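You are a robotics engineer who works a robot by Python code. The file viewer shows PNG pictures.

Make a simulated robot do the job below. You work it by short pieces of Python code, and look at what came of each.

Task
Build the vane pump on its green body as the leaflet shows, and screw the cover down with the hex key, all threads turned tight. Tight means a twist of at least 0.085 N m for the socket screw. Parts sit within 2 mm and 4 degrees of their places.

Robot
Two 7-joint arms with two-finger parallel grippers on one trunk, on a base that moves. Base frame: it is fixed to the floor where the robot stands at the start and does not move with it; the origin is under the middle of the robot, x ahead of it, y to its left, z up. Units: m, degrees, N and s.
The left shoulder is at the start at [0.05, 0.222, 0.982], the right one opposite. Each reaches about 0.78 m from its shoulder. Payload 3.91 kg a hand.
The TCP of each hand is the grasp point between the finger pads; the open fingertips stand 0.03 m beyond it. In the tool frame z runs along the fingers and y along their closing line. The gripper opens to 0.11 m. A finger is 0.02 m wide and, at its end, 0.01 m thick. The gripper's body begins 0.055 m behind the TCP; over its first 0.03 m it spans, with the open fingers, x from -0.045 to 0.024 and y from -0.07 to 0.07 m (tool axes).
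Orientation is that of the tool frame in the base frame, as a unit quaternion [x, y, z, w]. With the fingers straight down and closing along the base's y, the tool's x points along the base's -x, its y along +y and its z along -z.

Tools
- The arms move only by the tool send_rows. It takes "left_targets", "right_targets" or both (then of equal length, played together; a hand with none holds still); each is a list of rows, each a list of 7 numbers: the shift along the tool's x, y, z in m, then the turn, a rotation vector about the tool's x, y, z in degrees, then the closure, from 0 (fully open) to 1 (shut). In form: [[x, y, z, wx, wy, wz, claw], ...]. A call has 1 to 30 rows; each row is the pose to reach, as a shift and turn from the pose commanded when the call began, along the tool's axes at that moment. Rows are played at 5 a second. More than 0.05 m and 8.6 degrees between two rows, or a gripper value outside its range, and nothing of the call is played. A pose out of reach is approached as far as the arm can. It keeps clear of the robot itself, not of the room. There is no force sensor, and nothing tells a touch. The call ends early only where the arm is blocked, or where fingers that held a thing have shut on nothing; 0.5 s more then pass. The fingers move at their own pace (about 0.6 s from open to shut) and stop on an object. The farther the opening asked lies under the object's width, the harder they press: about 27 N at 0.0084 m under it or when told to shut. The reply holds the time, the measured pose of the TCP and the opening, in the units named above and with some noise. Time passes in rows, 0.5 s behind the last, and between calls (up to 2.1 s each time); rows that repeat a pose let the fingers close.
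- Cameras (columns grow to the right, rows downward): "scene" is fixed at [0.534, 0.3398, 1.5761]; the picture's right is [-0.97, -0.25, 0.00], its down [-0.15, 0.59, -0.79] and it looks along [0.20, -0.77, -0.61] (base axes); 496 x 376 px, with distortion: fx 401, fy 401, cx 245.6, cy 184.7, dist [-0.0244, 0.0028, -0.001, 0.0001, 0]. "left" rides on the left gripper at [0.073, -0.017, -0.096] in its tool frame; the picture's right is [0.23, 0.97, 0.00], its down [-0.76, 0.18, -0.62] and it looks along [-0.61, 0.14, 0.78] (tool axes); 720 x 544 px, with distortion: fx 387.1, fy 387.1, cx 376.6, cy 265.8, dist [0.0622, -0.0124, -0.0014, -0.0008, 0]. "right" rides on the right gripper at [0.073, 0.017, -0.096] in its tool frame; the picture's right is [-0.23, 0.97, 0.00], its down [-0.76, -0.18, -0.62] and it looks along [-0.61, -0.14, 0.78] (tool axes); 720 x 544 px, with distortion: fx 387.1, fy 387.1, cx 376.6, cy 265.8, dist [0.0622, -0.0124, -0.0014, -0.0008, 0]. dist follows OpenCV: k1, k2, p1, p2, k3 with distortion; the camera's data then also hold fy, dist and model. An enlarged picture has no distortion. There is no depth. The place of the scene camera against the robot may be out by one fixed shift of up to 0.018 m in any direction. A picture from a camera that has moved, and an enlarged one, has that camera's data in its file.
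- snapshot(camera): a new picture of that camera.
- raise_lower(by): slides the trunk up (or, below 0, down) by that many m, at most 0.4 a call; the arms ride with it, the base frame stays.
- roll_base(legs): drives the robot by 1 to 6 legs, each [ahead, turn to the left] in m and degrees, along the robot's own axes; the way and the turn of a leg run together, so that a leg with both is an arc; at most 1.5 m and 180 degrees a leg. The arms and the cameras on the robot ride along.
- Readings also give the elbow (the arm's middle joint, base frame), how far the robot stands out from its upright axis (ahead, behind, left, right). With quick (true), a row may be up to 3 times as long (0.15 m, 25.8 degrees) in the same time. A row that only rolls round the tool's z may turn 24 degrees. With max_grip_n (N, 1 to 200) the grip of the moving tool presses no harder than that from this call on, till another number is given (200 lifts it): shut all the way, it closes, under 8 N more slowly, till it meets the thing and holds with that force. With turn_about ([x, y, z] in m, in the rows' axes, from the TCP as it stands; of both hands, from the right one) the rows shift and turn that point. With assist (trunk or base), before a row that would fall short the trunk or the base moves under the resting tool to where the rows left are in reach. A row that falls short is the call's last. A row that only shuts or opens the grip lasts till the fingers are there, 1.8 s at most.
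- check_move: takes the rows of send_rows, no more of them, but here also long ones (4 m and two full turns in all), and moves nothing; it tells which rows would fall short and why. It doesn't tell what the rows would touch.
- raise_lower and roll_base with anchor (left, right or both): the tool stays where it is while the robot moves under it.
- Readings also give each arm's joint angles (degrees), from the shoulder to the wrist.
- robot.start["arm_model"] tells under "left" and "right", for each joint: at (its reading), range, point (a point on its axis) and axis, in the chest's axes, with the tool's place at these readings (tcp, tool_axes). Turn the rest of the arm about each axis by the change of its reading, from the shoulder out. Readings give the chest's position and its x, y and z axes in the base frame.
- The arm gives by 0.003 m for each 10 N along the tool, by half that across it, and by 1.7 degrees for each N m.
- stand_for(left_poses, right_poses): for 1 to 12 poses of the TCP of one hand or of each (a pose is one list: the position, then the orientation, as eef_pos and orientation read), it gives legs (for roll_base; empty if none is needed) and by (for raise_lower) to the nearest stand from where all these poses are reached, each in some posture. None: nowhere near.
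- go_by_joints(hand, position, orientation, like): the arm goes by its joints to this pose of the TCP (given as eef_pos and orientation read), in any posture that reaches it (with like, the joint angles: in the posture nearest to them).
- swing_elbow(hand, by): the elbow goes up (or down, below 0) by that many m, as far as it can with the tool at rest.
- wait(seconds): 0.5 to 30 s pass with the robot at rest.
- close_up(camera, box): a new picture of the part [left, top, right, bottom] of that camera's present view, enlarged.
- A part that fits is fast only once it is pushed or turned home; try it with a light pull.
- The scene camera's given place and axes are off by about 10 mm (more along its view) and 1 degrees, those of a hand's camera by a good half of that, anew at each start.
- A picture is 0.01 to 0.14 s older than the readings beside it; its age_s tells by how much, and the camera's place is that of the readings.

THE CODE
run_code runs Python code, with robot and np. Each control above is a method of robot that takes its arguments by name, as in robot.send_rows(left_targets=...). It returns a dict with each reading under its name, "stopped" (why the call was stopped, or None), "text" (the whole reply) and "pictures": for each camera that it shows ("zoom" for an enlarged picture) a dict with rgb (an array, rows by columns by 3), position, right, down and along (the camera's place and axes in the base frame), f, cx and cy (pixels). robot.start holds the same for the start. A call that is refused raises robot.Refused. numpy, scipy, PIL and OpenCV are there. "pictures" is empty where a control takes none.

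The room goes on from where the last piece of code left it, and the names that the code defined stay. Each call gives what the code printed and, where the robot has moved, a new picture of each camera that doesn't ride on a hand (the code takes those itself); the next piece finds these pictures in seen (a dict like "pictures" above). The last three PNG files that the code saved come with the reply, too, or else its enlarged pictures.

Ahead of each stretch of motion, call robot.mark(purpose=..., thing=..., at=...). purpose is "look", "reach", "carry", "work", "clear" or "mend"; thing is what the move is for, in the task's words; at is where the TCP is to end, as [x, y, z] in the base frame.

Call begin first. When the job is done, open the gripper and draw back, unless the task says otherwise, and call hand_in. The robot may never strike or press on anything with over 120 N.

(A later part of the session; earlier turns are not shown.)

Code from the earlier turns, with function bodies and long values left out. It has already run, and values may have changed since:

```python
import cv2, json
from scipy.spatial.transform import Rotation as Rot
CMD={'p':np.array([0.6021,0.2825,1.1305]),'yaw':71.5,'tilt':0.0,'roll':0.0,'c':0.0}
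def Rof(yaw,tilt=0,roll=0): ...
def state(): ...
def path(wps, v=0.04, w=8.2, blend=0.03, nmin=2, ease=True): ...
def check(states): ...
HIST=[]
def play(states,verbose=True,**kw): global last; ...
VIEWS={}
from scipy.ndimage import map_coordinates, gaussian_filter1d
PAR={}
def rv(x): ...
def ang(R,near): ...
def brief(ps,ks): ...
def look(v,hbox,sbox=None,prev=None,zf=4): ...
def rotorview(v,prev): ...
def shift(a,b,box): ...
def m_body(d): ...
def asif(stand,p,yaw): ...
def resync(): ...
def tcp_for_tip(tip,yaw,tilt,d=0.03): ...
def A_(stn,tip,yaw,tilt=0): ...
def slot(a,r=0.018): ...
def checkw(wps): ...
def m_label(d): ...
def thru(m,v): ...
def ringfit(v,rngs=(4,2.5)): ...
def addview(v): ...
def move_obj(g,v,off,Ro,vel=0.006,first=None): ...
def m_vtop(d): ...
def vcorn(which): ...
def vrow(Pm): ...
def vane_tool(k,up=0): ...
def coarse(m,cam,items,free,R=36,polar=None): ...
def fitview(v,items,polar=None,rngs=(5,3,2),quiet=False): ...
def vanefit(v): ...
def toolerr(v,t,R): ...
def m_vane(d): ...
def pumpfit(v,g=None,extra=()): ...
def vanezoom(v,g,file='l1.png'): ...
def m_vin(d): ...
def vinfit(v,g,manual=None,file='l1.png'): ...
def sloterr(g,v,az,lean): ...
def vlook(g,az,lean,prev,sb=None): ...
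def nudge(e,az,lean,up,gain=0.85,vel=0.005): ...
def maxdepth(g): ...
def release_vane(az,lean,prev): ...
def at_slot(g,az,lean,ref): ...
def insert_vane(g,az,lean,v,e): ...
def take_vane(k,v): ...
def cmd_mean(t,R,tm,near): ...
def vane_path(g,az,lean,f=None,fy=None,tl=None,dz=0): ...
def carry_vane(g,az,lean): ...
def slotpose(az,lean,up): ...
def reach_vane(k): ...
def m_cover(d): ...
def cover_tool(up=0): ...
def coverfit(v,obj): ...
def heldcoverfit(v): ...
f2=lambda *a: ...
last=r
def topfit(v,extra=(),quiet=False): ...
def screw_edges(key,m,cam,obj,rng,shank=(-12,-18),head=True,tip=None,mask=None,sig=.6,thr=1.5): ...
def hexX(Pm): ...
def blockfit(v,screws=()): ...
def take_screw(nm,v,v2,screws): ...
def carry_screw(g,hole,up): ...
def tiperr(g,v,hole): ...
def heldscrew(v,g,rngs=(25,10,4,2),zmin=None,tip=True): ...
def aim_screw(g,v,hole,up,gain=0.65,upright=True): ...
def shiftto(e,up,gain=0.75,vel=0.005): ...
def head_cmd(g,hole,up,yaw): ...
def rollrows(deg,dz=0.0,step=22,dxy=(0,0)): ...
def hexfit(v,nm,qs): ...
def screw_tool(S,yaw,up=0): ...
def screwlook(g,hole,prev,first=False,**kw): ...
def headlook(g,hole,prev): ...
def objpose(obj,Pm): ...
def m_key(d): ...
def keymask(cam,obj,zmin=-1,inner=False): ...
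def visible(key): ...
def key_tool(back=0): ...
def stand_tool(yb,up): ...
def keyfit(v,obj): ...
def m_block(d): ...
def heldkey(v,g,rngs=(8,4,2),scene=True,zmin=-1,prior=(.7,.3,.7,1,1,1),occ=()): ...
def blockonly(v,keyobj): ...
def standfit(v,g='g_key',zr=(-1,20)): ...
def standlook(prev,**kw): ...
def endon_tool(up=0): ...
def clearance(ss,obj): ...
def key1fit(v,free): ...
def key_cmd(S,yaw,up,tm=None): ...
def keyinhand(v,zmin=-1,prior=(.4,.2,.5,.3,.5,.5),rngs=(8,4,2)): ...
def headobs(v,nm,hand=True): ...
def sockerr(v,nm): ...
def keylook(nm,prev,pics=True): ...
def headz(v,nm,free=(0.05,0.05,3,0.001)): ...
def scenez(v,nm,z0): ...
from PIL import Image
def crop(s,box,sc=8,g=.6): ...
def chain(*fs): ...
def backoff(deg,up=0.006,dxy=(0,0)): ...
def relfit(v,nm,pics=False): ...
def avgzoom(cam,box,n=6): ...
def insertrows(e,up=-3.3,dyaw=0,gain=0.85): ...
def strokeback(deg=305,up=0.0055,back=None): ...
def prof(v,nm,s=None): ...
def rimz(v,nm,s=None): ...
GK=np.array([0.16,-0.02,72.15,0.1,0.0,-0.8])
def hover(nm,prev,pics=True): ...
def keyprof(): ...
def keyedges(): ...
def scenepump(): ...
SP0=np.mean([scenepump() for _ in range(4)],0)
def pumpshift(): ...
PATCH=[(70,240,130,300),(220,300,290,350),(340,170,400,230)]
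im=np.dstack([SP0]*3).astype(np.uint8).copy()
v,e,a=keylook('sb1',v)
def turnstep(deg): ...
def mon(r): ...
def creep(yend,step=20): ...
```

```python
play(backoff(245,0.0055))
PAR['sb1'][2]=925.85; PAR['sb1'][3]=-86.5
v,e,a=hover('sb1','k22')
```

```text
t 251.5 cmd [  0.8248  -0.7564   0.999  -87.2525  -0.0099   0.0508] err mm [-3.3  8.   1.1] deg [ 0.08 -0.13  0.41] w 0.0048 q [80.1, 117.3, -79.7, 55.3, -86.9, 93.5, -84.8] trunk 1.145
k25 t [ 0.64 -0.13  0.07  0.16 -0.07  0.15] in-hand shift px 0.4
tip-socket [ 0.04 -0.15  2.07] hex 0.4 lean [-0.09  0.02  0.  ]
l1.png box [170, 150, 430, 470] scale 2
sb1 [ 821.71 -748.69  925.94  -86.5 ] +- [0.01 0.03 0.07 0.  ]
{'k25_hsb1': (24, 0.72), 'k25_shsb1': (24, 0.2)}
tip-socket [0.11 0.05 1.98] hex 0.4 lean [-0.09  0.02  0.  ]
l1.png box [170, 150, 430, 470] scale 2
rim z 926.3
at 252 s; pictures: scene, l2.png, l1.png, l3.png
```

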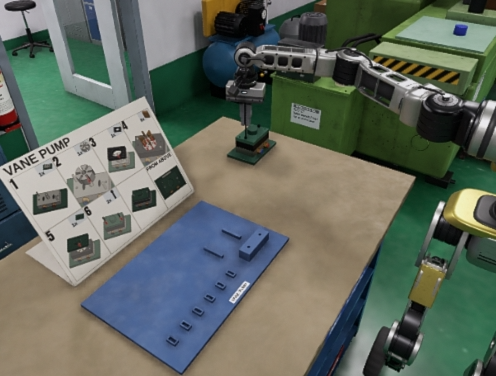

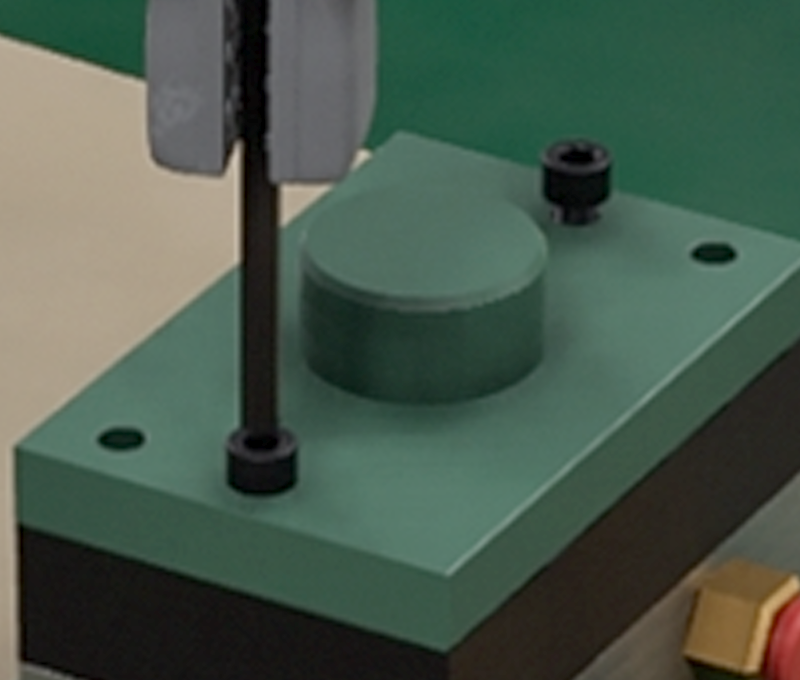

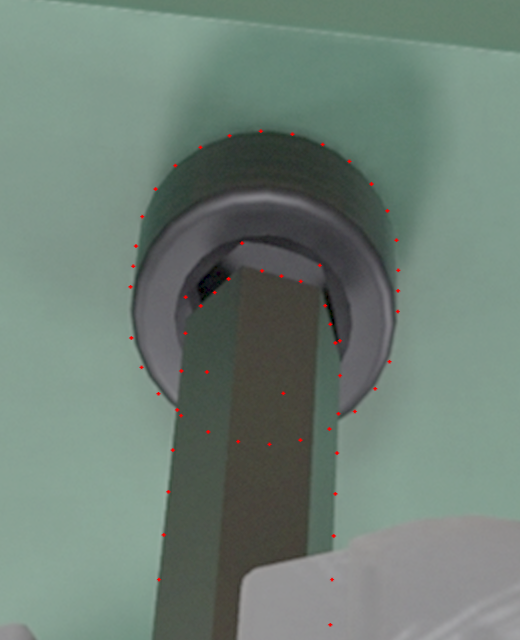

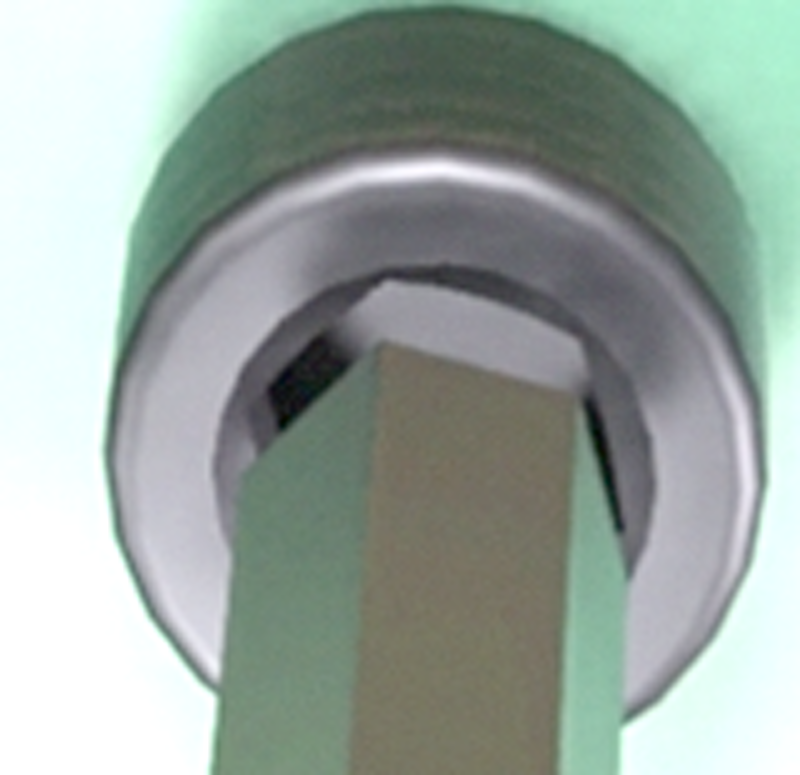

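```python
play(insertrows(e,up=-4.1,gain=0.5))
v,e,a=keylook('sb1',v)
if e[2]<-2.5: creep(-332,15)
v,e,a=keylook('sb1',v); print(rimz(v,'sb1'))
```

```text
t 252.7 cmd [  0.8247  -0.7564   0.9929 -87.2525  -0.0099   0.0508] err mm [-2.7 10.3  0.7] deg [-0.08 -0.3   0.17] w 0.0048 q [80.5, 117.5, -81.2, 56.0, -86.7, 92.5, -84.2] trunk 1.145
k26 t [ 0.45 -0.    0.14 -0.03 -0.08 -0.12] in-hand shift px 0.3
tip-socket [-0.16 -0.24 -4.07] hex 0.2 lean [-0.28 -0.    0.  ]
l1.png box [170, 150, 430, 470] scale 2
t 253.2 yaw -102.3 w 0.0048 J7 -69.6 pump [-0.   -0.    0.    0.   -0.07  0.06] edges [252.5, 280.8, 324.2, 336.8]
t 253.7 yaw -117.3 w 0.0048 J7 -54.9 pump [-0.   -0.01  0.02 -0.01 -0.08  0.06] edges [253.0, 281.2, 324.8, 337.2]
t 254.2 yaw -132.3 w 0.0048 J7 -39.6 pump [ 0.   -0.    0.    0.   -0.08  0.07] edges [253.5, 281.8, 325.5, 337.8]
t 254.8 yaw -147.3 w 0.0048 J7 -24.5 pump [ 0.   -0.02  0.01  0.01 -0.08  0.08] edges [253.8, 282.2, 325.5, 338.0]
t 255.3 yaw -162.3 w 0.0048 J7 -9.3 pump [ 0.01 -0.01  0.01 -0.   -0.06  0.04] edges [254.2, 282.8, 326.2, 338.8]
LOAD
k27 t [ 0.47  0.83 -0.02 -0.48  0.17  0.09] in-hand shift px 1.3
tip-socket [-0.29 -0.07 -4.23] hex -14.6 lean [-0.46  0.43  0.  ]
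l1.png box [170, 150, 430, 470] scale 2
926.05
at 255 s; pictures: scene, l1.png, l2.png
```

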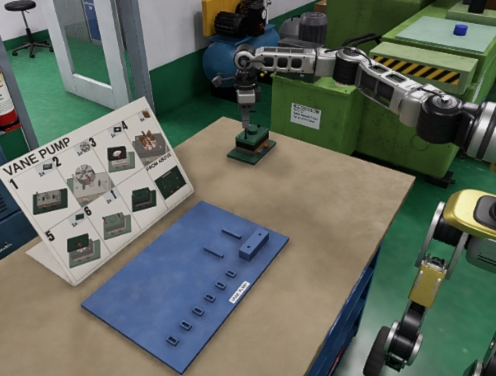

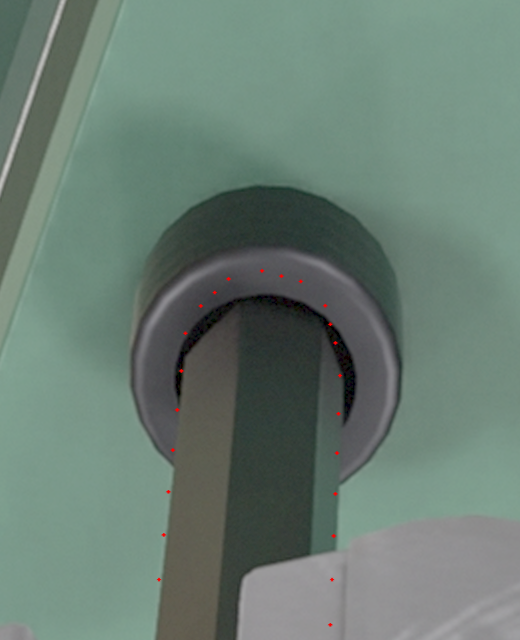

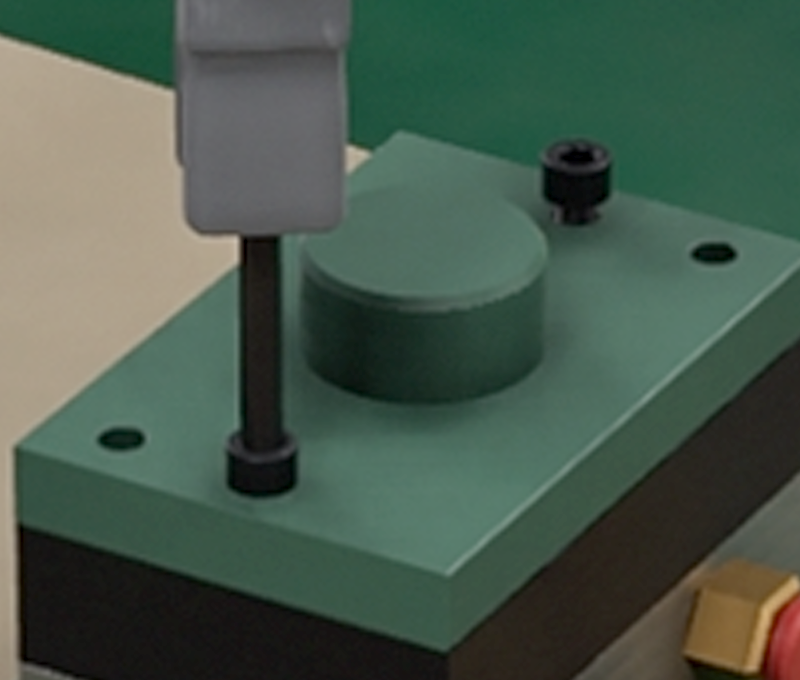

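```python
def twist(ke):
    f=lambda a,b:[k for k in ke if a<k<b]
    L,M,Rr=f(247.5,262),f(266,300),f(332.5,346)
    return ((M[0]-(L[0]+Rr[-1])/2)+13.85)/0.7 if L and M and Rr else np.nan
def mon(r):
    ps=pumpshift(); ke=keyedges(); tw=twist(ke)
    print('t',r['time'],'yaw',round(CMD['yaw'],1),'w',r['right_gripper_width'],'J7+yaw',round(r['right_joint angles'][6]+CMD['yaw'],1), 'pump',ps,'edges',ke,'twist',round(tw,1))
    return r['right_gripper_width']>0.00495 or np.abs(ps).max()>0.25 or not abs(tw)<1.5
creep(-332,15)
v,e,a=keylook('sb1',v); print(rimz(v,'sb1'))
```

```text
t 255.9 yaw -177.3 w 0.0048 J7+yaw -171.6 pump [-0.    0.   -0.01  0.01 -0.02  0.03] edges [254.5, 282.8, 326.2, 338.8] twist 0.0
t 256.5 yaw -192.3 w 0.0048 J7+yaw -171.9 pump [-0.   -0.01 -0.01  0.01 -0.02  0.03] edges [254.2, 282.5, 326.0, 338.8] twist -0.2
t 257.2 yaw -207.3 w 0.0048 J7+yaw -172.4 pump [ 0.   -0.02 -0.01  0.01 -0.03  0.03] edges [253.5, 281.8, 325.0, 338.2] twist -0.3
t 257.8 yaw -222.3 w 0.0049 J7+yaw -172.3 pump [ 0.01 -0.02 -0.01 -0.   -0.03  0.03] edges [254.2, 280.5, 324.5, 339.8] twist -3.8
LOAD
k28 t [ 0.7   0.78 -0.04 -0.02  0.21  0.15] in-hand shift px 1.2
tip-socket [-0.12  0.3  -4.25] hex -14.6 lean [ 0.21  0.33 -0.  ]
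l1.png box [170, 150, 430, 470] scale 2
925.96
at 258 s; pictures: scene, l1.png, l2.png
```

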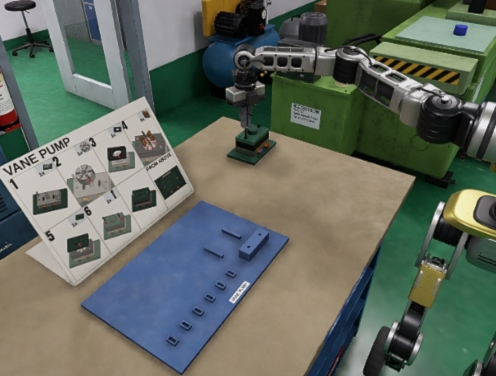

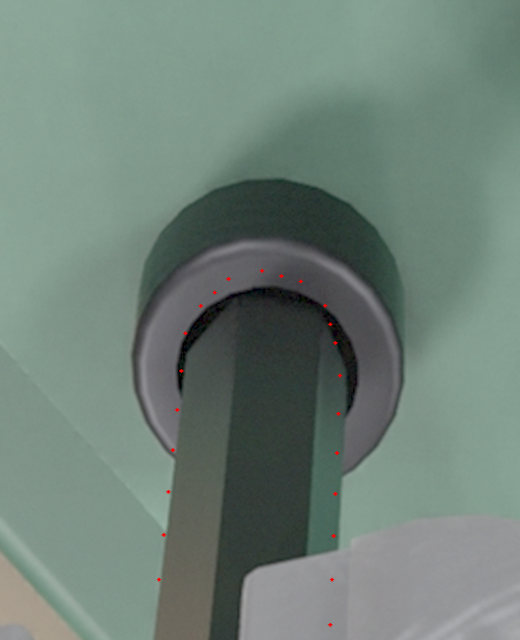

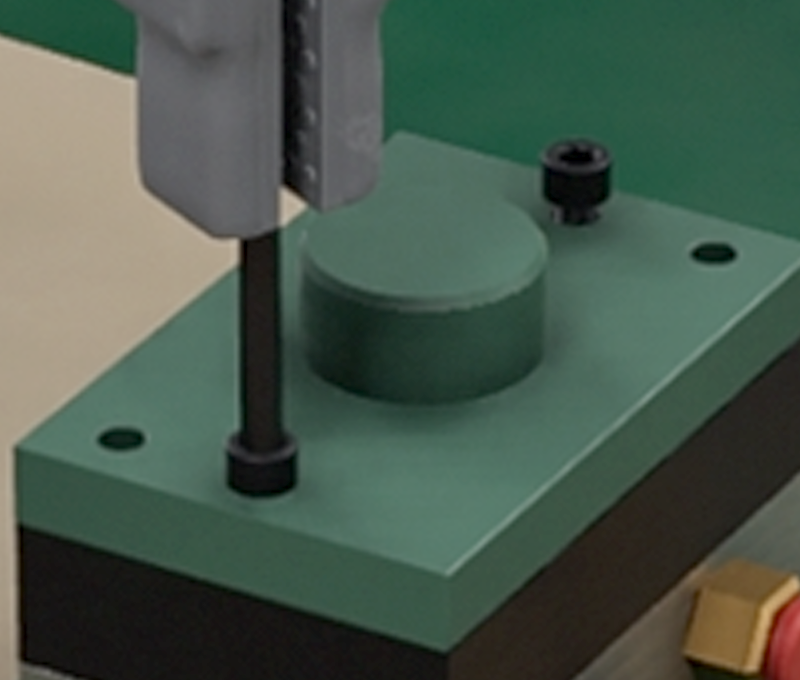

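```python
def cinch(n=4,step=5):
    for i in range(n):
        r=turnstep(step); mon(r); tw=twist(keyedges())
        if r['right_gripper_width']>=0.0055 or np.abs(pumpshift()).max()>0.3 or not abs(tw)<10: break
cinch(2)
v,e,a=keylook('sb1',v); print(rimz(v,'sb1'))
```

```text
t 258.4 yaw -227.3 w 0.005 J7+yaw -172.5 pump [-0.01 -0.01 -0.01  0.   -0.03  0.03] edges [255.0, 280.5, 324.8, 341.0] twist -5.2
t 258.9 yaw -232.3 w 0.005 J7+yaw -172.6 pump [-0.01 -0.   -0.    0.01 -0.02  0.03] edges [257.5, 281.5, 325.8, 343.5] twist -7.4
k29 t [ 0.84  0.74 -0.04  0.13  0.01  0.74] in-hand shift px 4.0
tip-socket [ 0.26  0.43 -4.26] hex -24.0 lean [ 0.38  0.08 -0.  ]
l1.png box [170, 150, 430, 470] scale 2
925.99
at 259 s; pictures: scene, l1.png, l2.png
```

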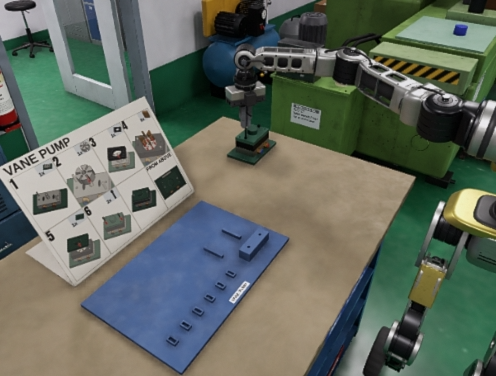

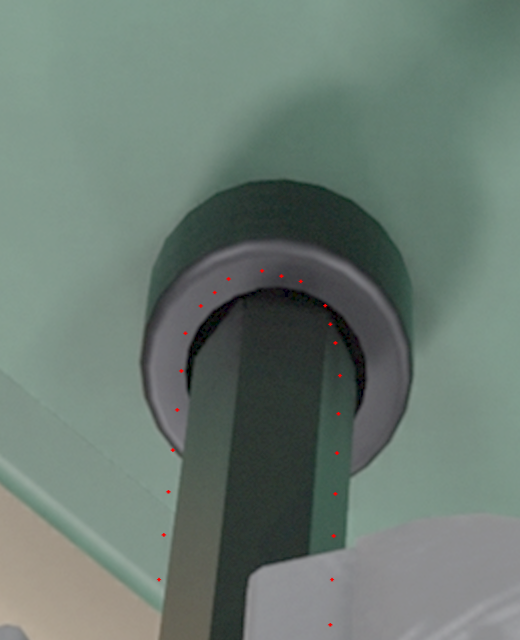

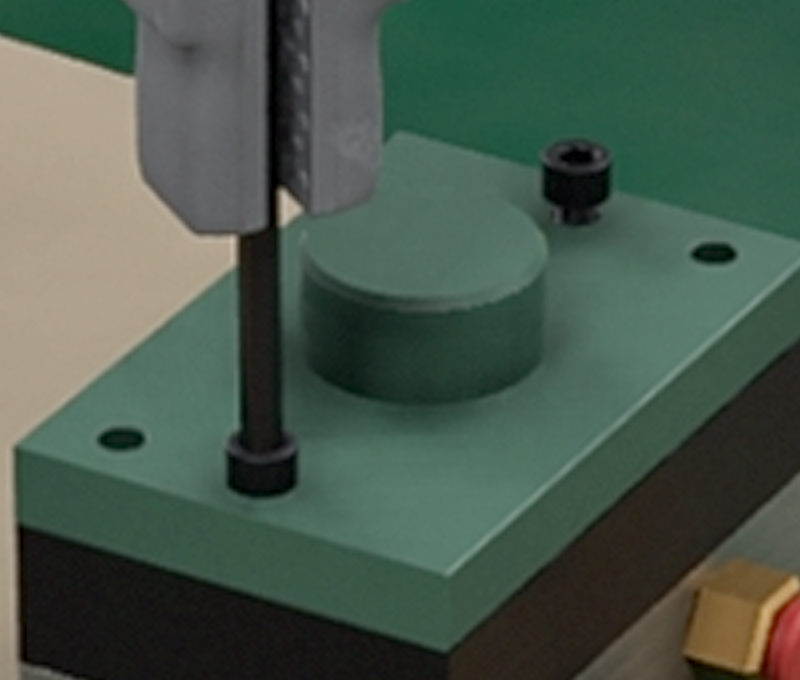

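```python
def yawerr(h):
    s=h[1]; R=Rot.from_quat(h[2]['right_orientation'])*Rof(*s[3:6]).inv(); return R.as_rotvec(degrees=True)[2]
print([(round(h[1][3]),round(yawerr(h),2)) for h in HIST[-22:]])
rs=[robot.snapshot(camera='right') for _ in range(6)]
print([k for k in rs[0] if k!='pictures'][:8])
try: print([round(yawerr((0,state(),q)),2) for q in rs])
except Exception as ex: print(ex)
Image.fromarray(np.hstack([crop(VIEWS[k]['m'],[800,500,1400,1300],1,.6) for k in ('k27','k29')])).save('l2.png')
```

```text
[(-27, np.float64(0.19)), (-197, np.float64(0.36)), (-216, np.float64(0.45)), (-236, np.float64(0.06)), (-255, np.float64(0.26)), (-274, np.float64(0.3)), (-294, np.float64(0.14)), (-313, np.float64(0.13)), (-332, np.float64(0.27)), (-87, np.float64(0.41)), (-87, np.float64(0.17)), (-102, np.float64(0.16)), (-117, np.float64(0.34)), (-132, np.float64(0.15)), (-147, np.float64(0.25)), (-162, np.float64(0.2)), (-177, np.float64(0.23)), (-192, np.float64(0.08)), (-207, np.float64(0.65)), (-222, np.float64(0.42)), (-227, np.float64(0.84)), (-232, np.float64(0.97))]
['stopped', 'text', 'taken']
'right_orientation'
at 259 s; pictures: l2.png
```

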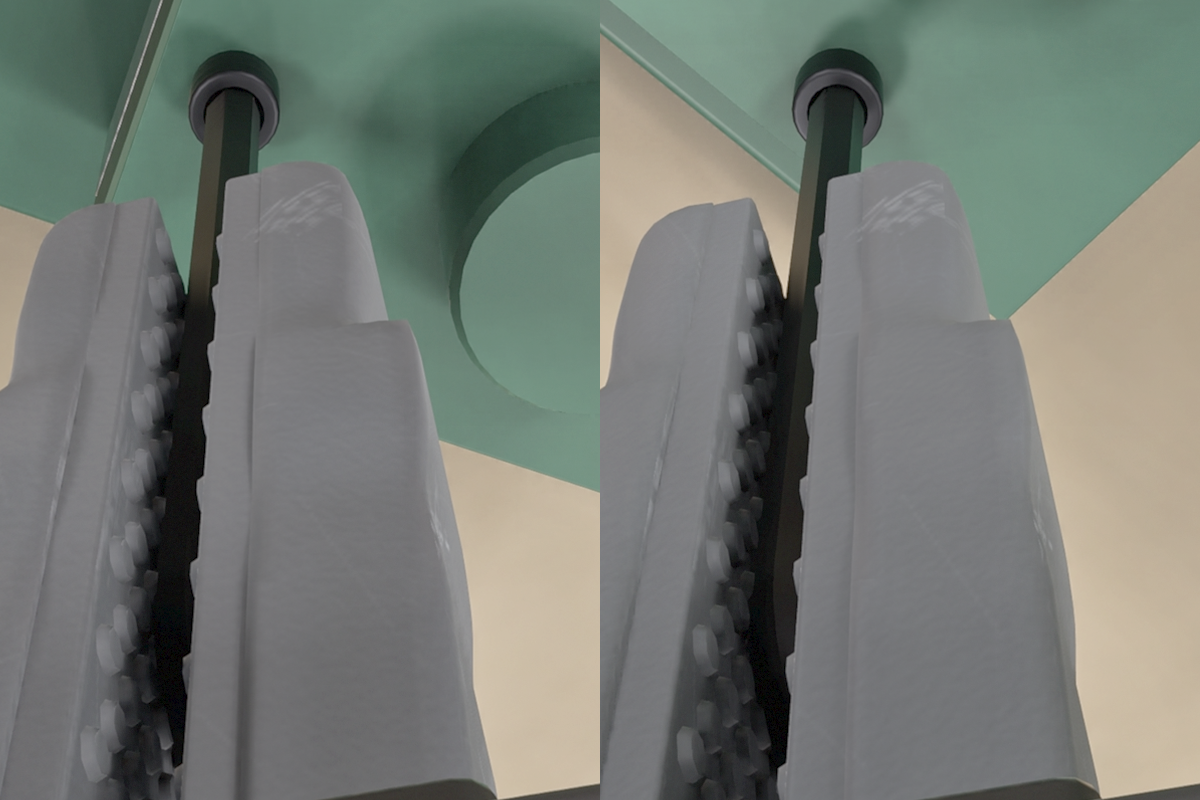

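```python
PAR['sb1'][2]=925.65
tgt=key_cmd(PAR['sa1'],-75.4,3.0,np.array([0.65,0.1,0.2])); print(tgt)
robot.mark(purpose='reach',thing='socket screw',at=[0.797,-0.8315,1.004])
p0=CMD['p'].copy(); y0=CMD['yaw']; zt=tgt['p'][2]+0.013
ss=chain(lambda:path([dict(yaw=y0+10)],nmin=1),
         lambda:path([dict(p=p0+[0,0,0.007]),dict(p=[p0[0],p0[1],zt],yaw=y0+35),dict(p=[tgt['p'][0],tgt['p'][1],zt],yaw=tgt['yaw']-15,tilt=tgt['tilt'],roll=tgt['roll']),tgt],v=0.008,blend=0.005))
t=check(ss); print(len(ss),t)
C=PAR['cover1'][:2]
print([(round(np.linalg.norm(s[:2]*1e3+[-2.9,7.3]-C)),round(s[2]*1e3+1-72.15)) for s in ss])
assert 'every row' in t
play(ss)
v,e,a=hover('sa1','k25'); print(twist(keyedges()),keyedges())
```

```text
{'p': array([ 0.7997, -0.8392,  1.003 ]), 'yaw': np.float64(-75.6400340217615), 'tilt': np.float64(-0.020646345809760228), 'roll': np.float64(0.04741429739855477)}
24 every row is in reach
[(43, 922), (43, 922), (43, 922), (43, 924), (43, 931), (43, 937), (43, 942), (40, 945), (34, 945), (27, 945), (21, 945), (14, 945), (8, 945), (2, 945), (5, 945), (11, 945), (18, 945), (24, 945), (31, 945), (37, 945), (42, 944), (44, 938), (44, 933), (44, 932)]
t 264.1 cmd [  0.7997  -0.8392   1.003  -75.64    -0.0206   0.0474] err mm [-1.9 10.6  0.1] deg [-0.03  0.11  0.18] w 0.0046 q [79.0, 123.0, -81.3, 48.7, -85.1, 93.5, -108.5] trunk 1.1435
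k30 t [ 1.15  1.75 -0.09 -0.03 -0.14 -0.  ] in-hand shift px 0.3
tip-socket [0.68 1.61 2.71] hex 0.4 lean [-0.29 -0.11  0.  ]
l1.png box [170, 150, 430, 470] scale 2
sa1 [ 797.26 -831.16  929.24  -75.05] +- [0.01 0.03 0.08 0.  ]
{'k30_hsa1': (23, 0.45), 'k30_shsa1': (23, 0.22)}
tip-socket [0.41 1.26 2.53] hex 0.4 lean [-0.29 -0.11  0.  ]
l1.png box [170, 150, 430, 470] scale 2
rim z 929.24
-0.8571428571428414 [253.5, 281.2, 324.8, 337.8]
at 264 s; pictures: scene, l2.png, l1.png, l3.png
```

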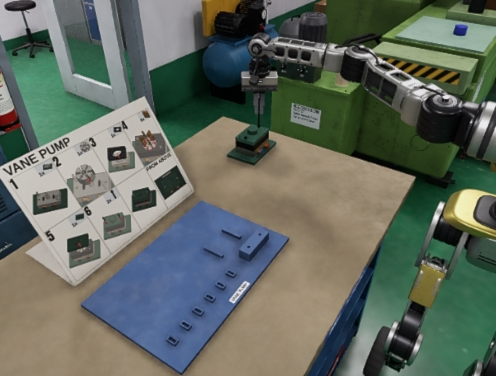

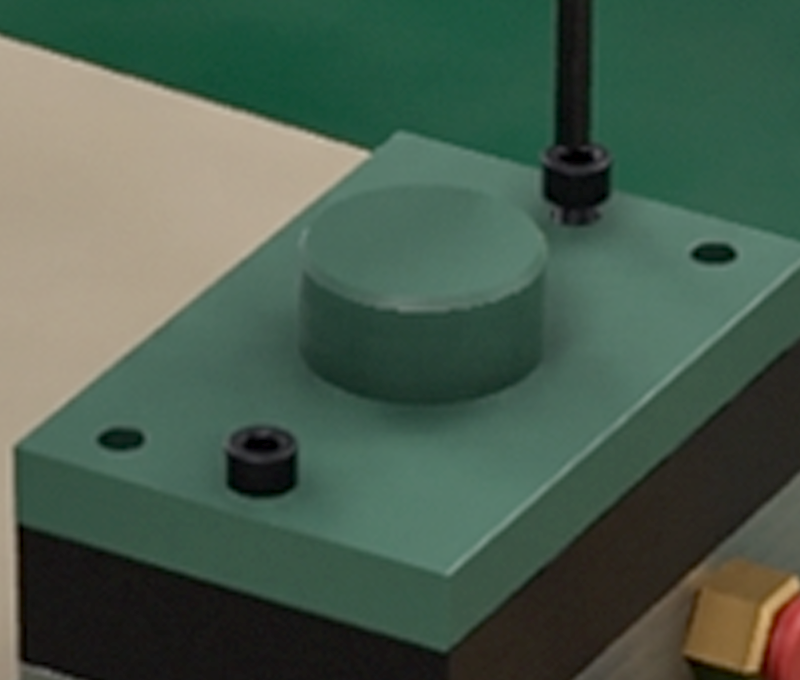

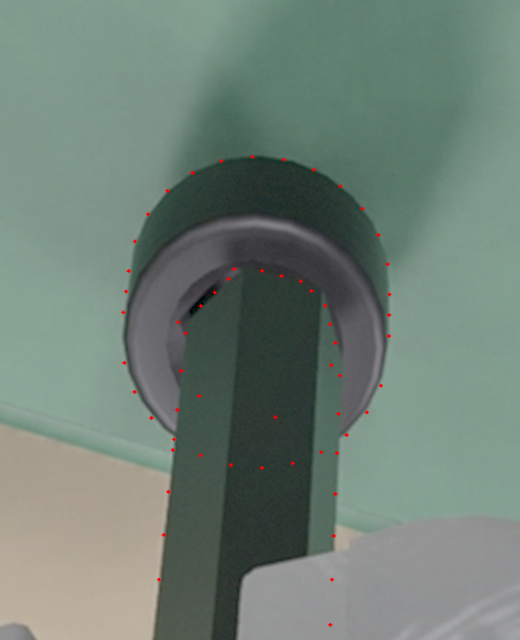

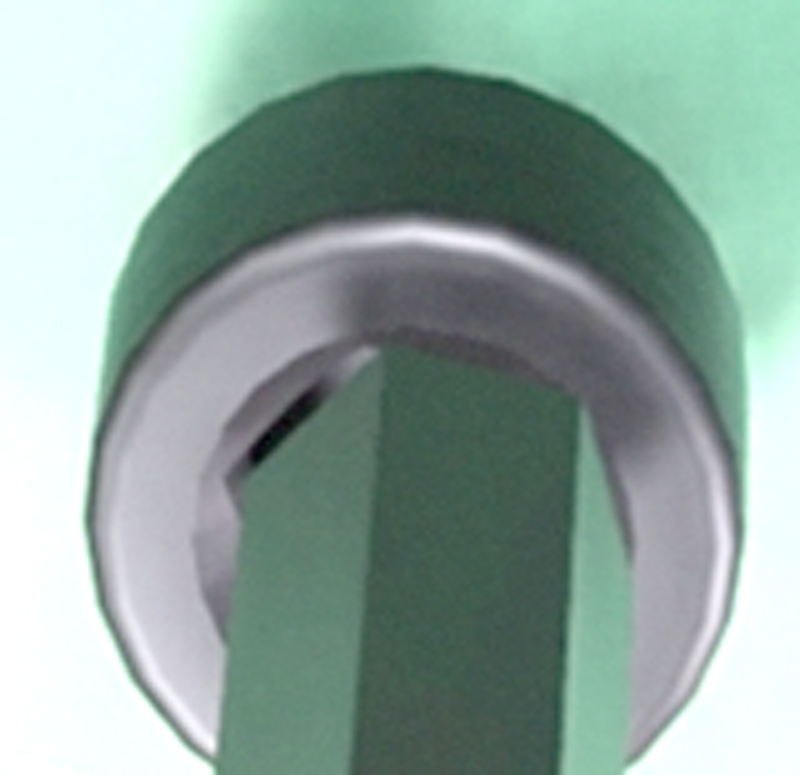

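```python
PAR['sa1'][:3]=[797.12,-831.35,929.15]
play(path([dict(p=CMD['p']+np.array([-0.4*e[0],-0.4*e[1],0.6-e[2]])/1e3)],v=0.0025))
v,e,a=hover('sa1',v); print(e)
```

```text
t 264.9 cmd [  0.7995  -0.8398   1.001  -75.64    -0.0206   0.0474] err mm [-2.3  9.7  0.2] deg [-0.1   0.02  0.27] w 0.0046 q [79.3, 123.1, -81.8, 48.6, -85.1, 93.4, -108.6] trunk 1.1435
k31 t [ 0.87  0.81  0.25 -0.04 -0.12  0.01] in-hand shift px 0.2
tip-socket [ 0.02 -0.06  0.94] hex 0.5 lean [-0.29 -0.09  0.  ]
l1.png box [170, 150, 430, 470] scale 2
sa1 [ 797.26 -831.21  929.14  -75.05] +- [0.01 0.03 0.08 0.  ]
{'k31_hsa1': (24, 0.48), 'k31_shsa1': (23, 0.27)}
tip-socket [-0.12 -0.2   0.95] hex 0.5 lean [-0.29 -0.09  0.  ]
l1.png box [170, 150, 430, 470] scale 2
rim z 929.3
[-0.0496 -0.1323  0.9417]
at 265 s; pictures: scene, l2.png, l1.png, l3.png
```

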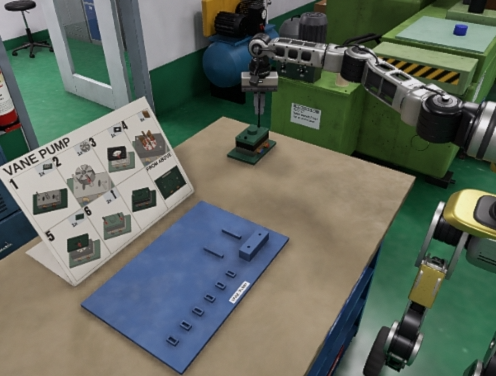

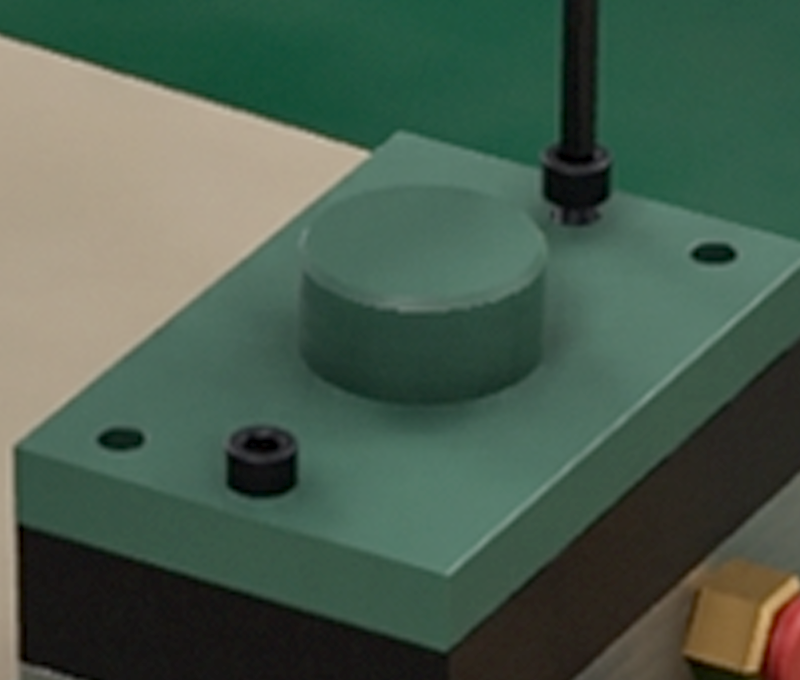

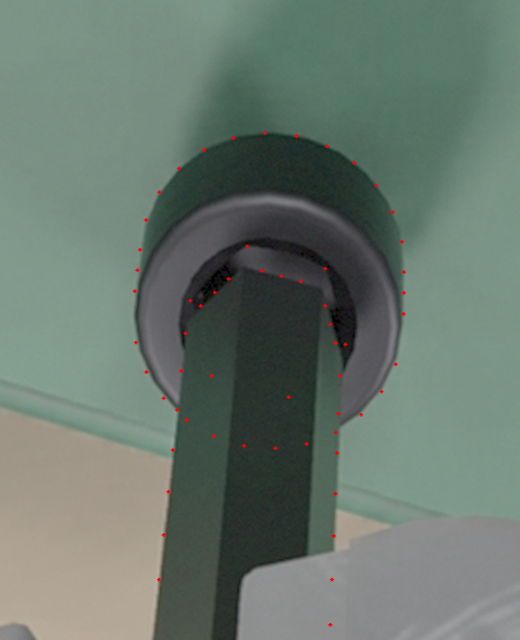

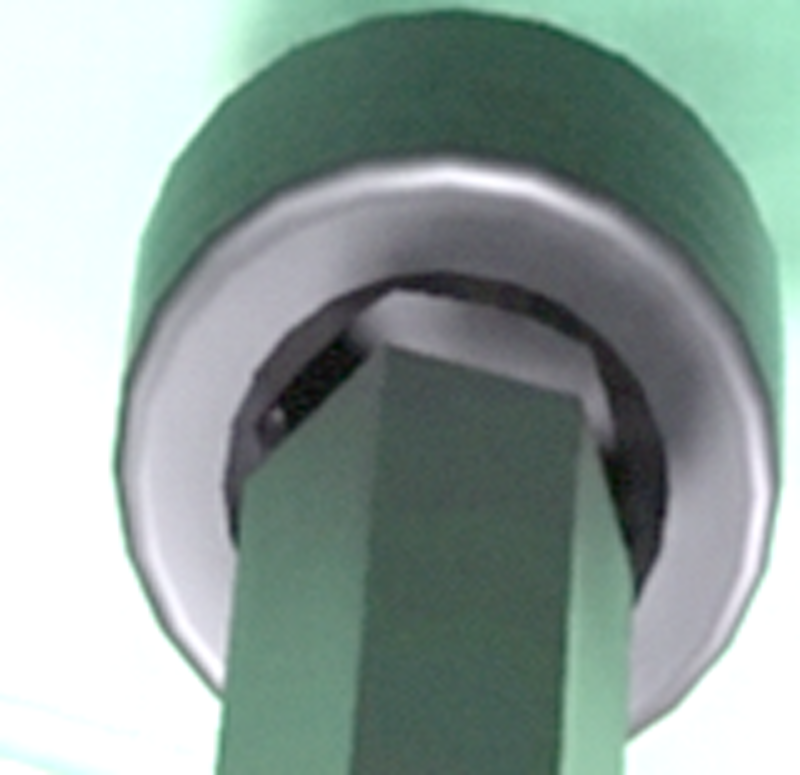

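```python
robot.mark(purpose='work',thing='socket screw',at=[0.797,-0.8315,0.998])
play(insertrows([-0.25,-0.4,0.95],up=-3.8,gain=1))
v,e,a=keylook('sa1',v)
if e[2]<-2.3:
    ss=rollrows(268,step=23.5); t=check(ss); assert 'every row' in t,t
    play(ss); play(backoff(305,0.0047))
    PAR['sa1'][2]-=0.74; PAR['sa1'][3]=CMD['yaw']+0.8
    v,e,a=hover('sa1',v); print(e)
```

```text
t 266.1 cmd [  0.7997  -0.8394   0.9963 -75.64    -0.0206   0.0474] err mm [-2.6  8.4  0.9] deg [-0.1   0.02  0.27] w 0.0046 q [83.1, 122.9, -82.1, 48.9, -88.6, 94.1, -108.4] trunk 1.1445
k32 t [ 0.74  0.52  0.1   0.09 -0.2   0.01] in-hand shift px 0.4
tip-socket [ 0.24  0.19 -3.95] hex 0.5 lean [-0.17 -0.16  0.  ]
l1.png box [170, 150, 430, 470] scale 2
t 269.0 cmd [   0.7997   -0.8394    0.9963 -343.64     -0.0467   -0.0223] err mm [-3.   8.5  0.6] deg [ 0.04 -0.39  0.32] w 0.0046 q [77.6, 123.8, -84.2, 49.8, -81.8, 90.7, 159.7] trunk 1.1449
t 272.9 cmd [  0.7997  -0.8394   1.001  -38.64    -0.045    0.0254] err mm [-2.1  9.5  0.8] deg [-0.19 -0.23  0.1 ] w 0.0046 q [81.4, 123.3, -81.5, 49.7, -87.4, 93.8, -144.9] trunk 1.1449
k33 t [ 0.7   1.66 -0.09 -0.13 -0.26 -0.1 ] in-hand shift px 0.2
tip-socket [0.2  0.99 1.3 ] hex 0.1 lean [-0.36 -0.39  0.  ]
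l1.png box [170, 150, 430, 470] scale 2
sa1 [ 797.22 -831.14  928.53  -37.84] +- [0.02 0.03 0.08 0.  ]
{'k33_hsa1': (23, 0.53), 'k33_shsa1': (21, 0.28)}
tip-socket [0.09 0.78 1.17] hex 0.1 lean [-0.36 -0.39  0.  ]
l1.png box [170, 150, 430, 470] scale 2
rim z 928.5
[0.1448 0.8832 1.2314]
at 273 s; pictures: scene, l2.png, l1.png, l3.png
```

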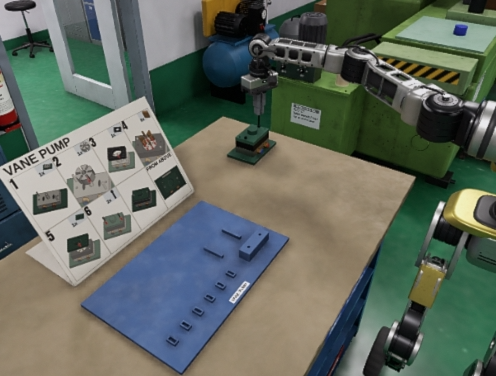

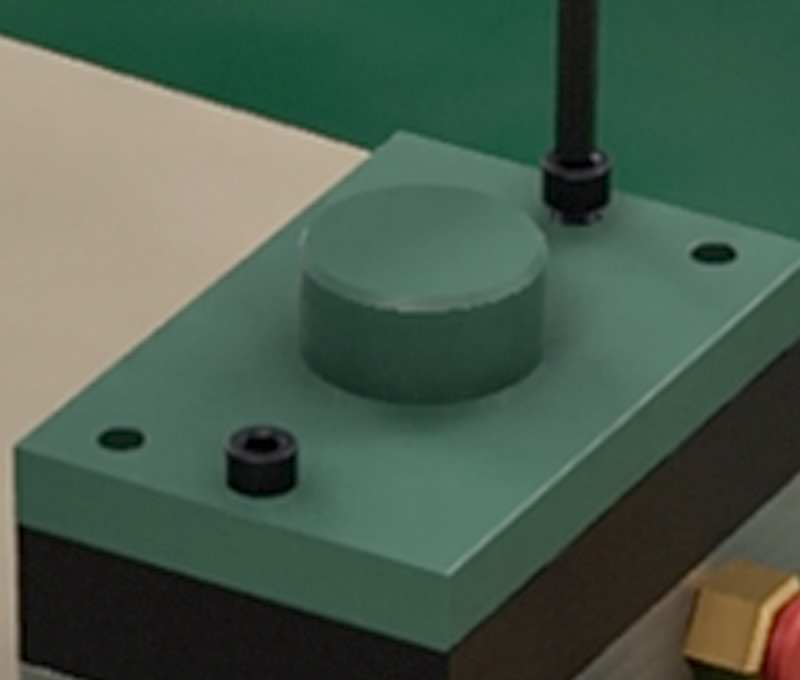

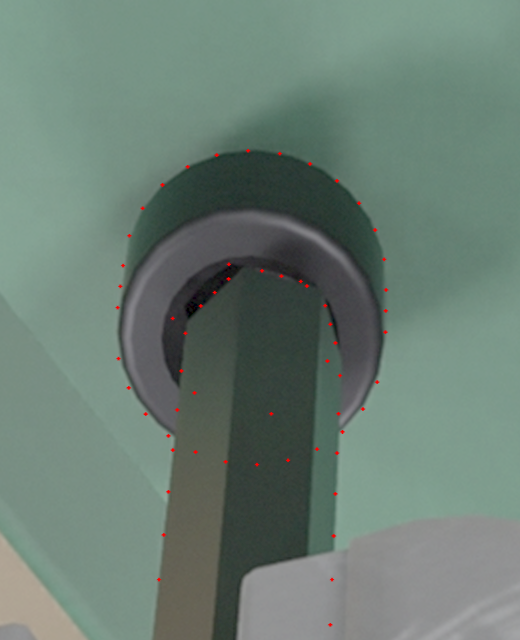

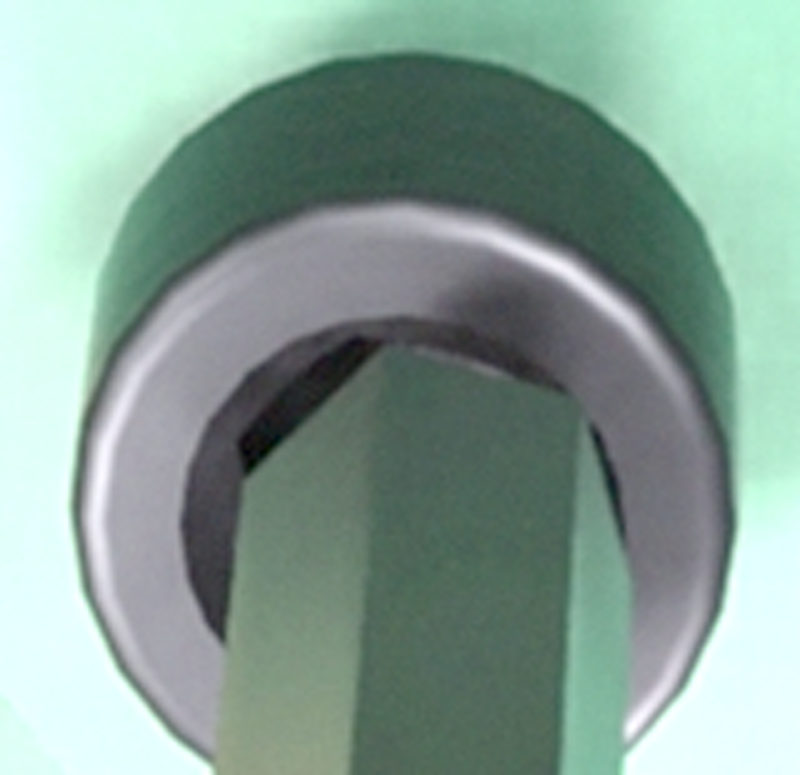

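```python
TM2=np.array([0.7,0.4])
def enter(nm,v,e,up=-3.8):
    for i in range(3):
        ep=e[:2]-0.65*(PAR['t_'+v][:2]-TM2)
        if np.linalg.norm(e[:2])<0.42 and np.linalg.norm(PAR['t_'+v][:2]-TM2)<0.6: break
        play(path([dict(p=CMD['p']+np.array([-ep[0],-ep[1],min(0.45-e[2],0.3)])/1e3)],v=0.0025,nmin=1))
        v,e,a=hover(nm,v,False)
    else: return v,e,False
    play(insertrows([ep[0],ep[1],e[2]],up=up,gain=0.9))
    v,e,a=keylook(nm,v); return v,e,e[2]<-2.3
def cycle(nm,v,e,deg=305,back=305):
    v,e,ok=enter(nm,v,e)
    if not ok: print('NOT IN'); return v,e
    ss=rollrows(deg,step=23.5); t=check(ss); assert 'every row' in t,t
    mon(play(ss)); play(backoff(back,(1.0-e[2])/1e3))
    PAR[nm][2]-=(deg-4)/360; PAR[nm][3]=CMD['yaw']+0.8
    v,e,a=hover(nm,v); print(e); return v,e
v,e=cycle('sa1',v,e)
```

```text
t 273.3 cmd [  0.7996  -0.8394   1.0002 -38.64    -0.045    0.0254] err mm [-3.3  8.7  1. ] deg [-0.23 -0.34  0.36] w 0.0046 q [81.4, 123.6, -81.6, 50.1, -87.3, 93.8, -144.8] trunk 1.1449
k34 t [-0.22  1.24  0.53 -0.18 -0.27 -0.01] in-hand shift px 0.2
tip-socket [-0.85  0.45  1.01] hex 0.2 lean [-0.4 -0.4  0. ]
sa1 [ 797.23 -831.17  928.43  -37.84] +- [0.02 0.03 0.08 0.  ]
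{'k34_hsa1': (24, 0.48), 'k34_shsa1': (21, 0.35)}
tip-socket [-0.97  0.27  1.11] hex 0.2 lean [-0.4 -0.4  0. ]
rim z 928.48
t 274.1 cmd [  0.7999  -0.8392   0.9996 -38.64    -0.045    0.0254] err mm [-3.5  9.5  0.2] deg [-0.23 -0.34  0.36] w 0.0046 q [81.5, 123.4, -81.8, 49.6, -87.3, 93.7, -145.0] trunk 1.1449
k35 t [ 0.38  0.77  0.03 -0.21 -0.26 -0.05] in-hand shift px 0.2
tip-socket [0.05 0.13 0.  ] hex 0.2 lean [-0.43 -0.39  0.  ]
sa1 [ 797.23 -831.16  928.47  -37.84] +- [0.02 0.03 0.08 0.  ]
{'k35_hsa1': (24, 0.49), 'k35_shsa1': (22, 0.29)}
tip-socket [-0.06 -0.07 -0.03] hex 0.2 lean [-0.43 -0.39  0.  ]
rim z 928.49
t 275.2 cmd [  0.7997  -0.8391   0.9958 -38.64    -0.045    0.0254] err mm [-3.2  7.8  0.7] deg [-0.23 -0.34  0.36] w 0.0046 q [82.0, 123.4, -82.5, 49.7, -87.2, 93.2, -145.0] trunk 1.1448
k36 t [ 0.51  0.46  0.16 -0.16 -0.27 -0.07] in-hand shift px 0.2
tip-socket [ 0.02  0.07 -3.69] hex 0.2 lean [-0.38 -0.4   0.  ]
l1.png box [170, 150, 430, 470] scale 2
t 278.6 cmd [   0.7997   -0.8391    0.9958 -343.64     -0.0467   -0.0223] err mm [-2.8  7.6  0.4] deg [ 0.22 -0.02  0.32] w 0.0046 q [76.3, 123.5, -84.5, 49.0, -80.3, 90.5, 159.1] trunk 1.1443
t 278.6 yaw -343.6 w 0.0046 J7+yaw -184.5 pump [-0.01 -0.03  0.02  0.    0.01 -0.  ] edges [253.0, 281.2, 324.8, 337.5] twist -0.3
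t 282.8 cmd [  0.7997  -0.8391   1.0005 -38.64    -0.045    0.0254] err mm [-2.9  7.7 -0.5] deg [ 0.1  -0.09  0.21] w 0.0046 q [80.8, 123.4, -81.4, 49.3, -86.6, 93.8, -145.3] trunk 1.144
k37 t [ 0.34  0.54  0.14  0.08 -0.16 -0.02] in-hand shift px 0.2
tip-socket [-0.31  0.44  1.82] hex 0.2 lean [-0.15 -0.29  0.  ]
l1.png box [170, 150, 430, 470] scale 2
sa1 [ 797.33 -831.32  927.11  -37.84] +- [0.02 0.03 0.08 0.  ]
{'k37_hsa1': (23, 0.23), 'k37_shsa1': (23, 0.55)}
tip-socket [-0.51  0.41  2.34] hex 0.2 lean [-0.15 -0.29  0.  ]
l1.png box [170, 150, 430, 470] scale 2
rim z 927.71
[-0.4107  0.4254  2.0813]
at 283 s; pictures: scene, l2.png, l1.png, l3.png
```

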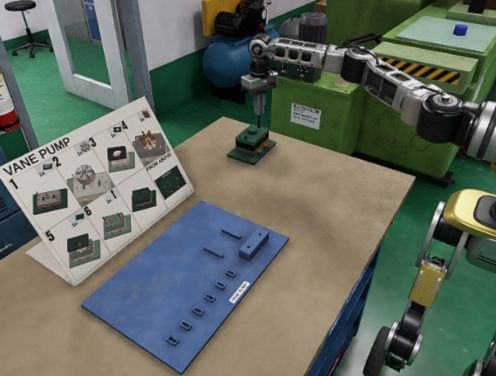

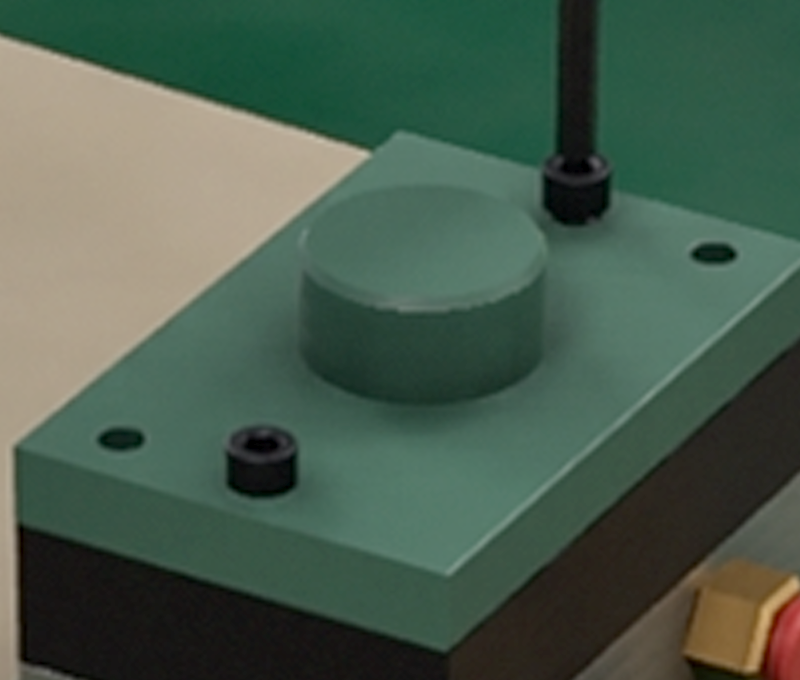

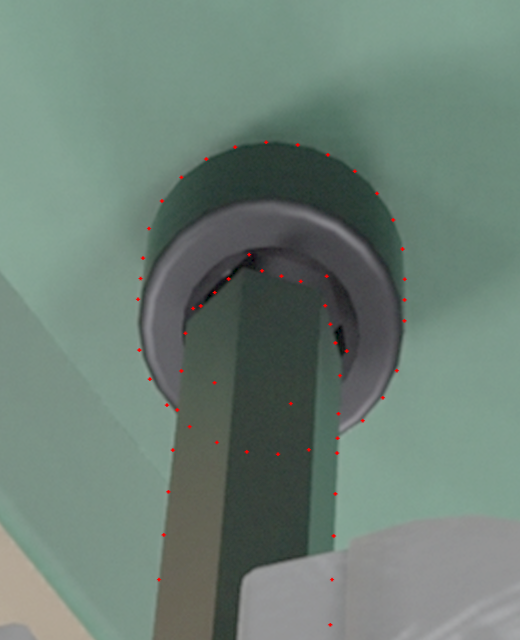

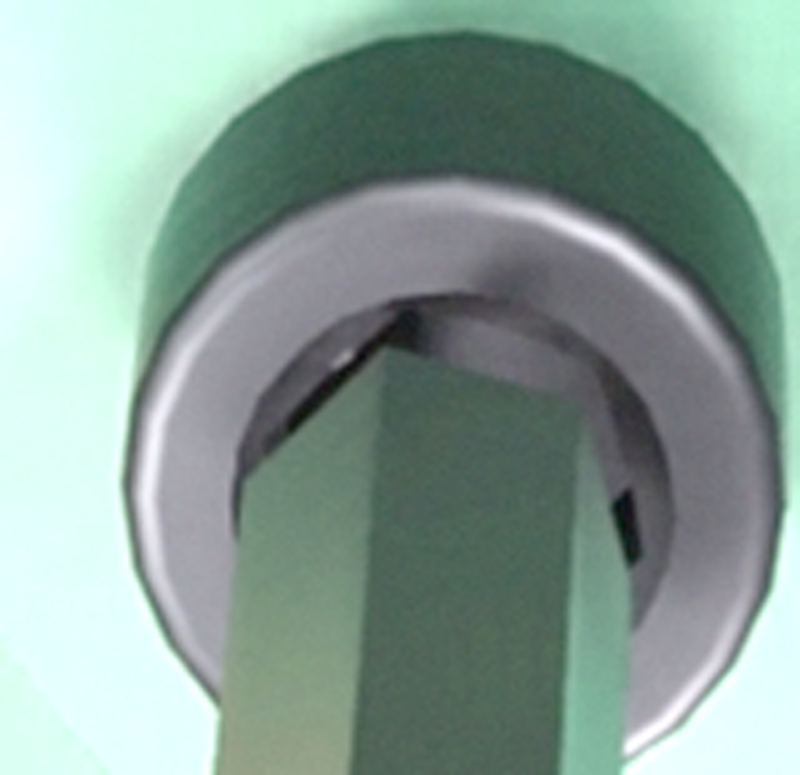

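```python
PAR['sa1'][2]=927.55; TM2=np.array([0.55,0.45])
v,e=cycle('sa1',v,np.array([-0.41,0.42,1.85]))
```

```text
t 283.5 cmd [  0.8     -0.8394   0.9991 -38.64    -0.045    0.0254] err mm [-2.7  7.9  0.7] deg [ 0.17 -0.24  0.1 ] w 0.0046 q [81.0, 123.3, -81.7, 49.1, -86.6, 93.7, -145.3] trunk 1.144
k38 t [ 0.43  0.86  0.24  0.12 -0.18 -0.09] in-hand shift px 0.2
tip-socket [0.09 0.45 0.6 ] hex 0.2 lean [-0.11 -0.31  0.  ]
sa1 [ 797.33 -831.33  927.06  -37.84] +- [0.02 0.03 0.07 0.  ]
{'k38_hsa1': (24, 0.32), 'k38_shsa1': (24, 0.57)}
tip-socket [-0.12  0.42  1.09] hex 0.2 lean [-0.11 -0.31  0.  ]
rim z 927.71
t 283.9 cmd [  0.7999  -0.8396   0.9987 -38.64    -0.045    0.0254] err mm [-1.9  8.   1.8] deg [ 0.17 -0.24  0.1 ] w 0.0046 q [81.0, 123.1, -81.7, 48.7, -86.6, 93.7, -145.6] trunk 1.144
k39 t [ 0.71  0.02  0.57  0.14 -0.19 -0.11] in-hand shift px 0.2
tip-socket [ 0.32 -0.53  1.02] hex 0.1 lean [-0.08 -0.32  0.  ]
sa1 [ 797.34 -831.32  927.04  -37.84] +- [0.02 0.03 0.07 0.  ]
{'k39_hsa1': (23, 0.21), 'k39_shsa1': (24, 0.55)}
tip-socket [ 0.1  -0.55  1.04] hex 0.1 lean [-0.08 -0.32  0.  ]
rim z 927.71
t 284.4 cmd [  0.7998  -0.8393   0.9981 -38.64    -0.045    0.0254] err mm [-2.4  8.5 -0.2] deg [ 0.1  -0.09  0.36] w 0.0046 q [81.1, 123.2, -81.9, 49.2, -86.6, 93.5, -145.2] trunk 1.144
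k40 t [ 0.72  1.   -0.09  0.08 -0.18 -0.05] in-hand shift px 0.2
tip-socket [ 0.21  0.63 -0.19] hex 0.2 lean [-0.15 -0.3   0.  ]
sa1 [ 797.33 -831.3   927.13  -37.84] +- [0.02 0.03 0.08 0.  ]
{'k40_hsa1': (23, 0.43), 'k40_shsa1': (24, 0.45)}
tip-socket [-0.    0.59 -0.28] hex 0.2 lean [-0.15 -0.3   0.  ]
rim z 927.72
NOT IN
at 284 s; pictures: scene, 2303_zoom.png, 2304_zoom.png, 2305_zoom.png
```

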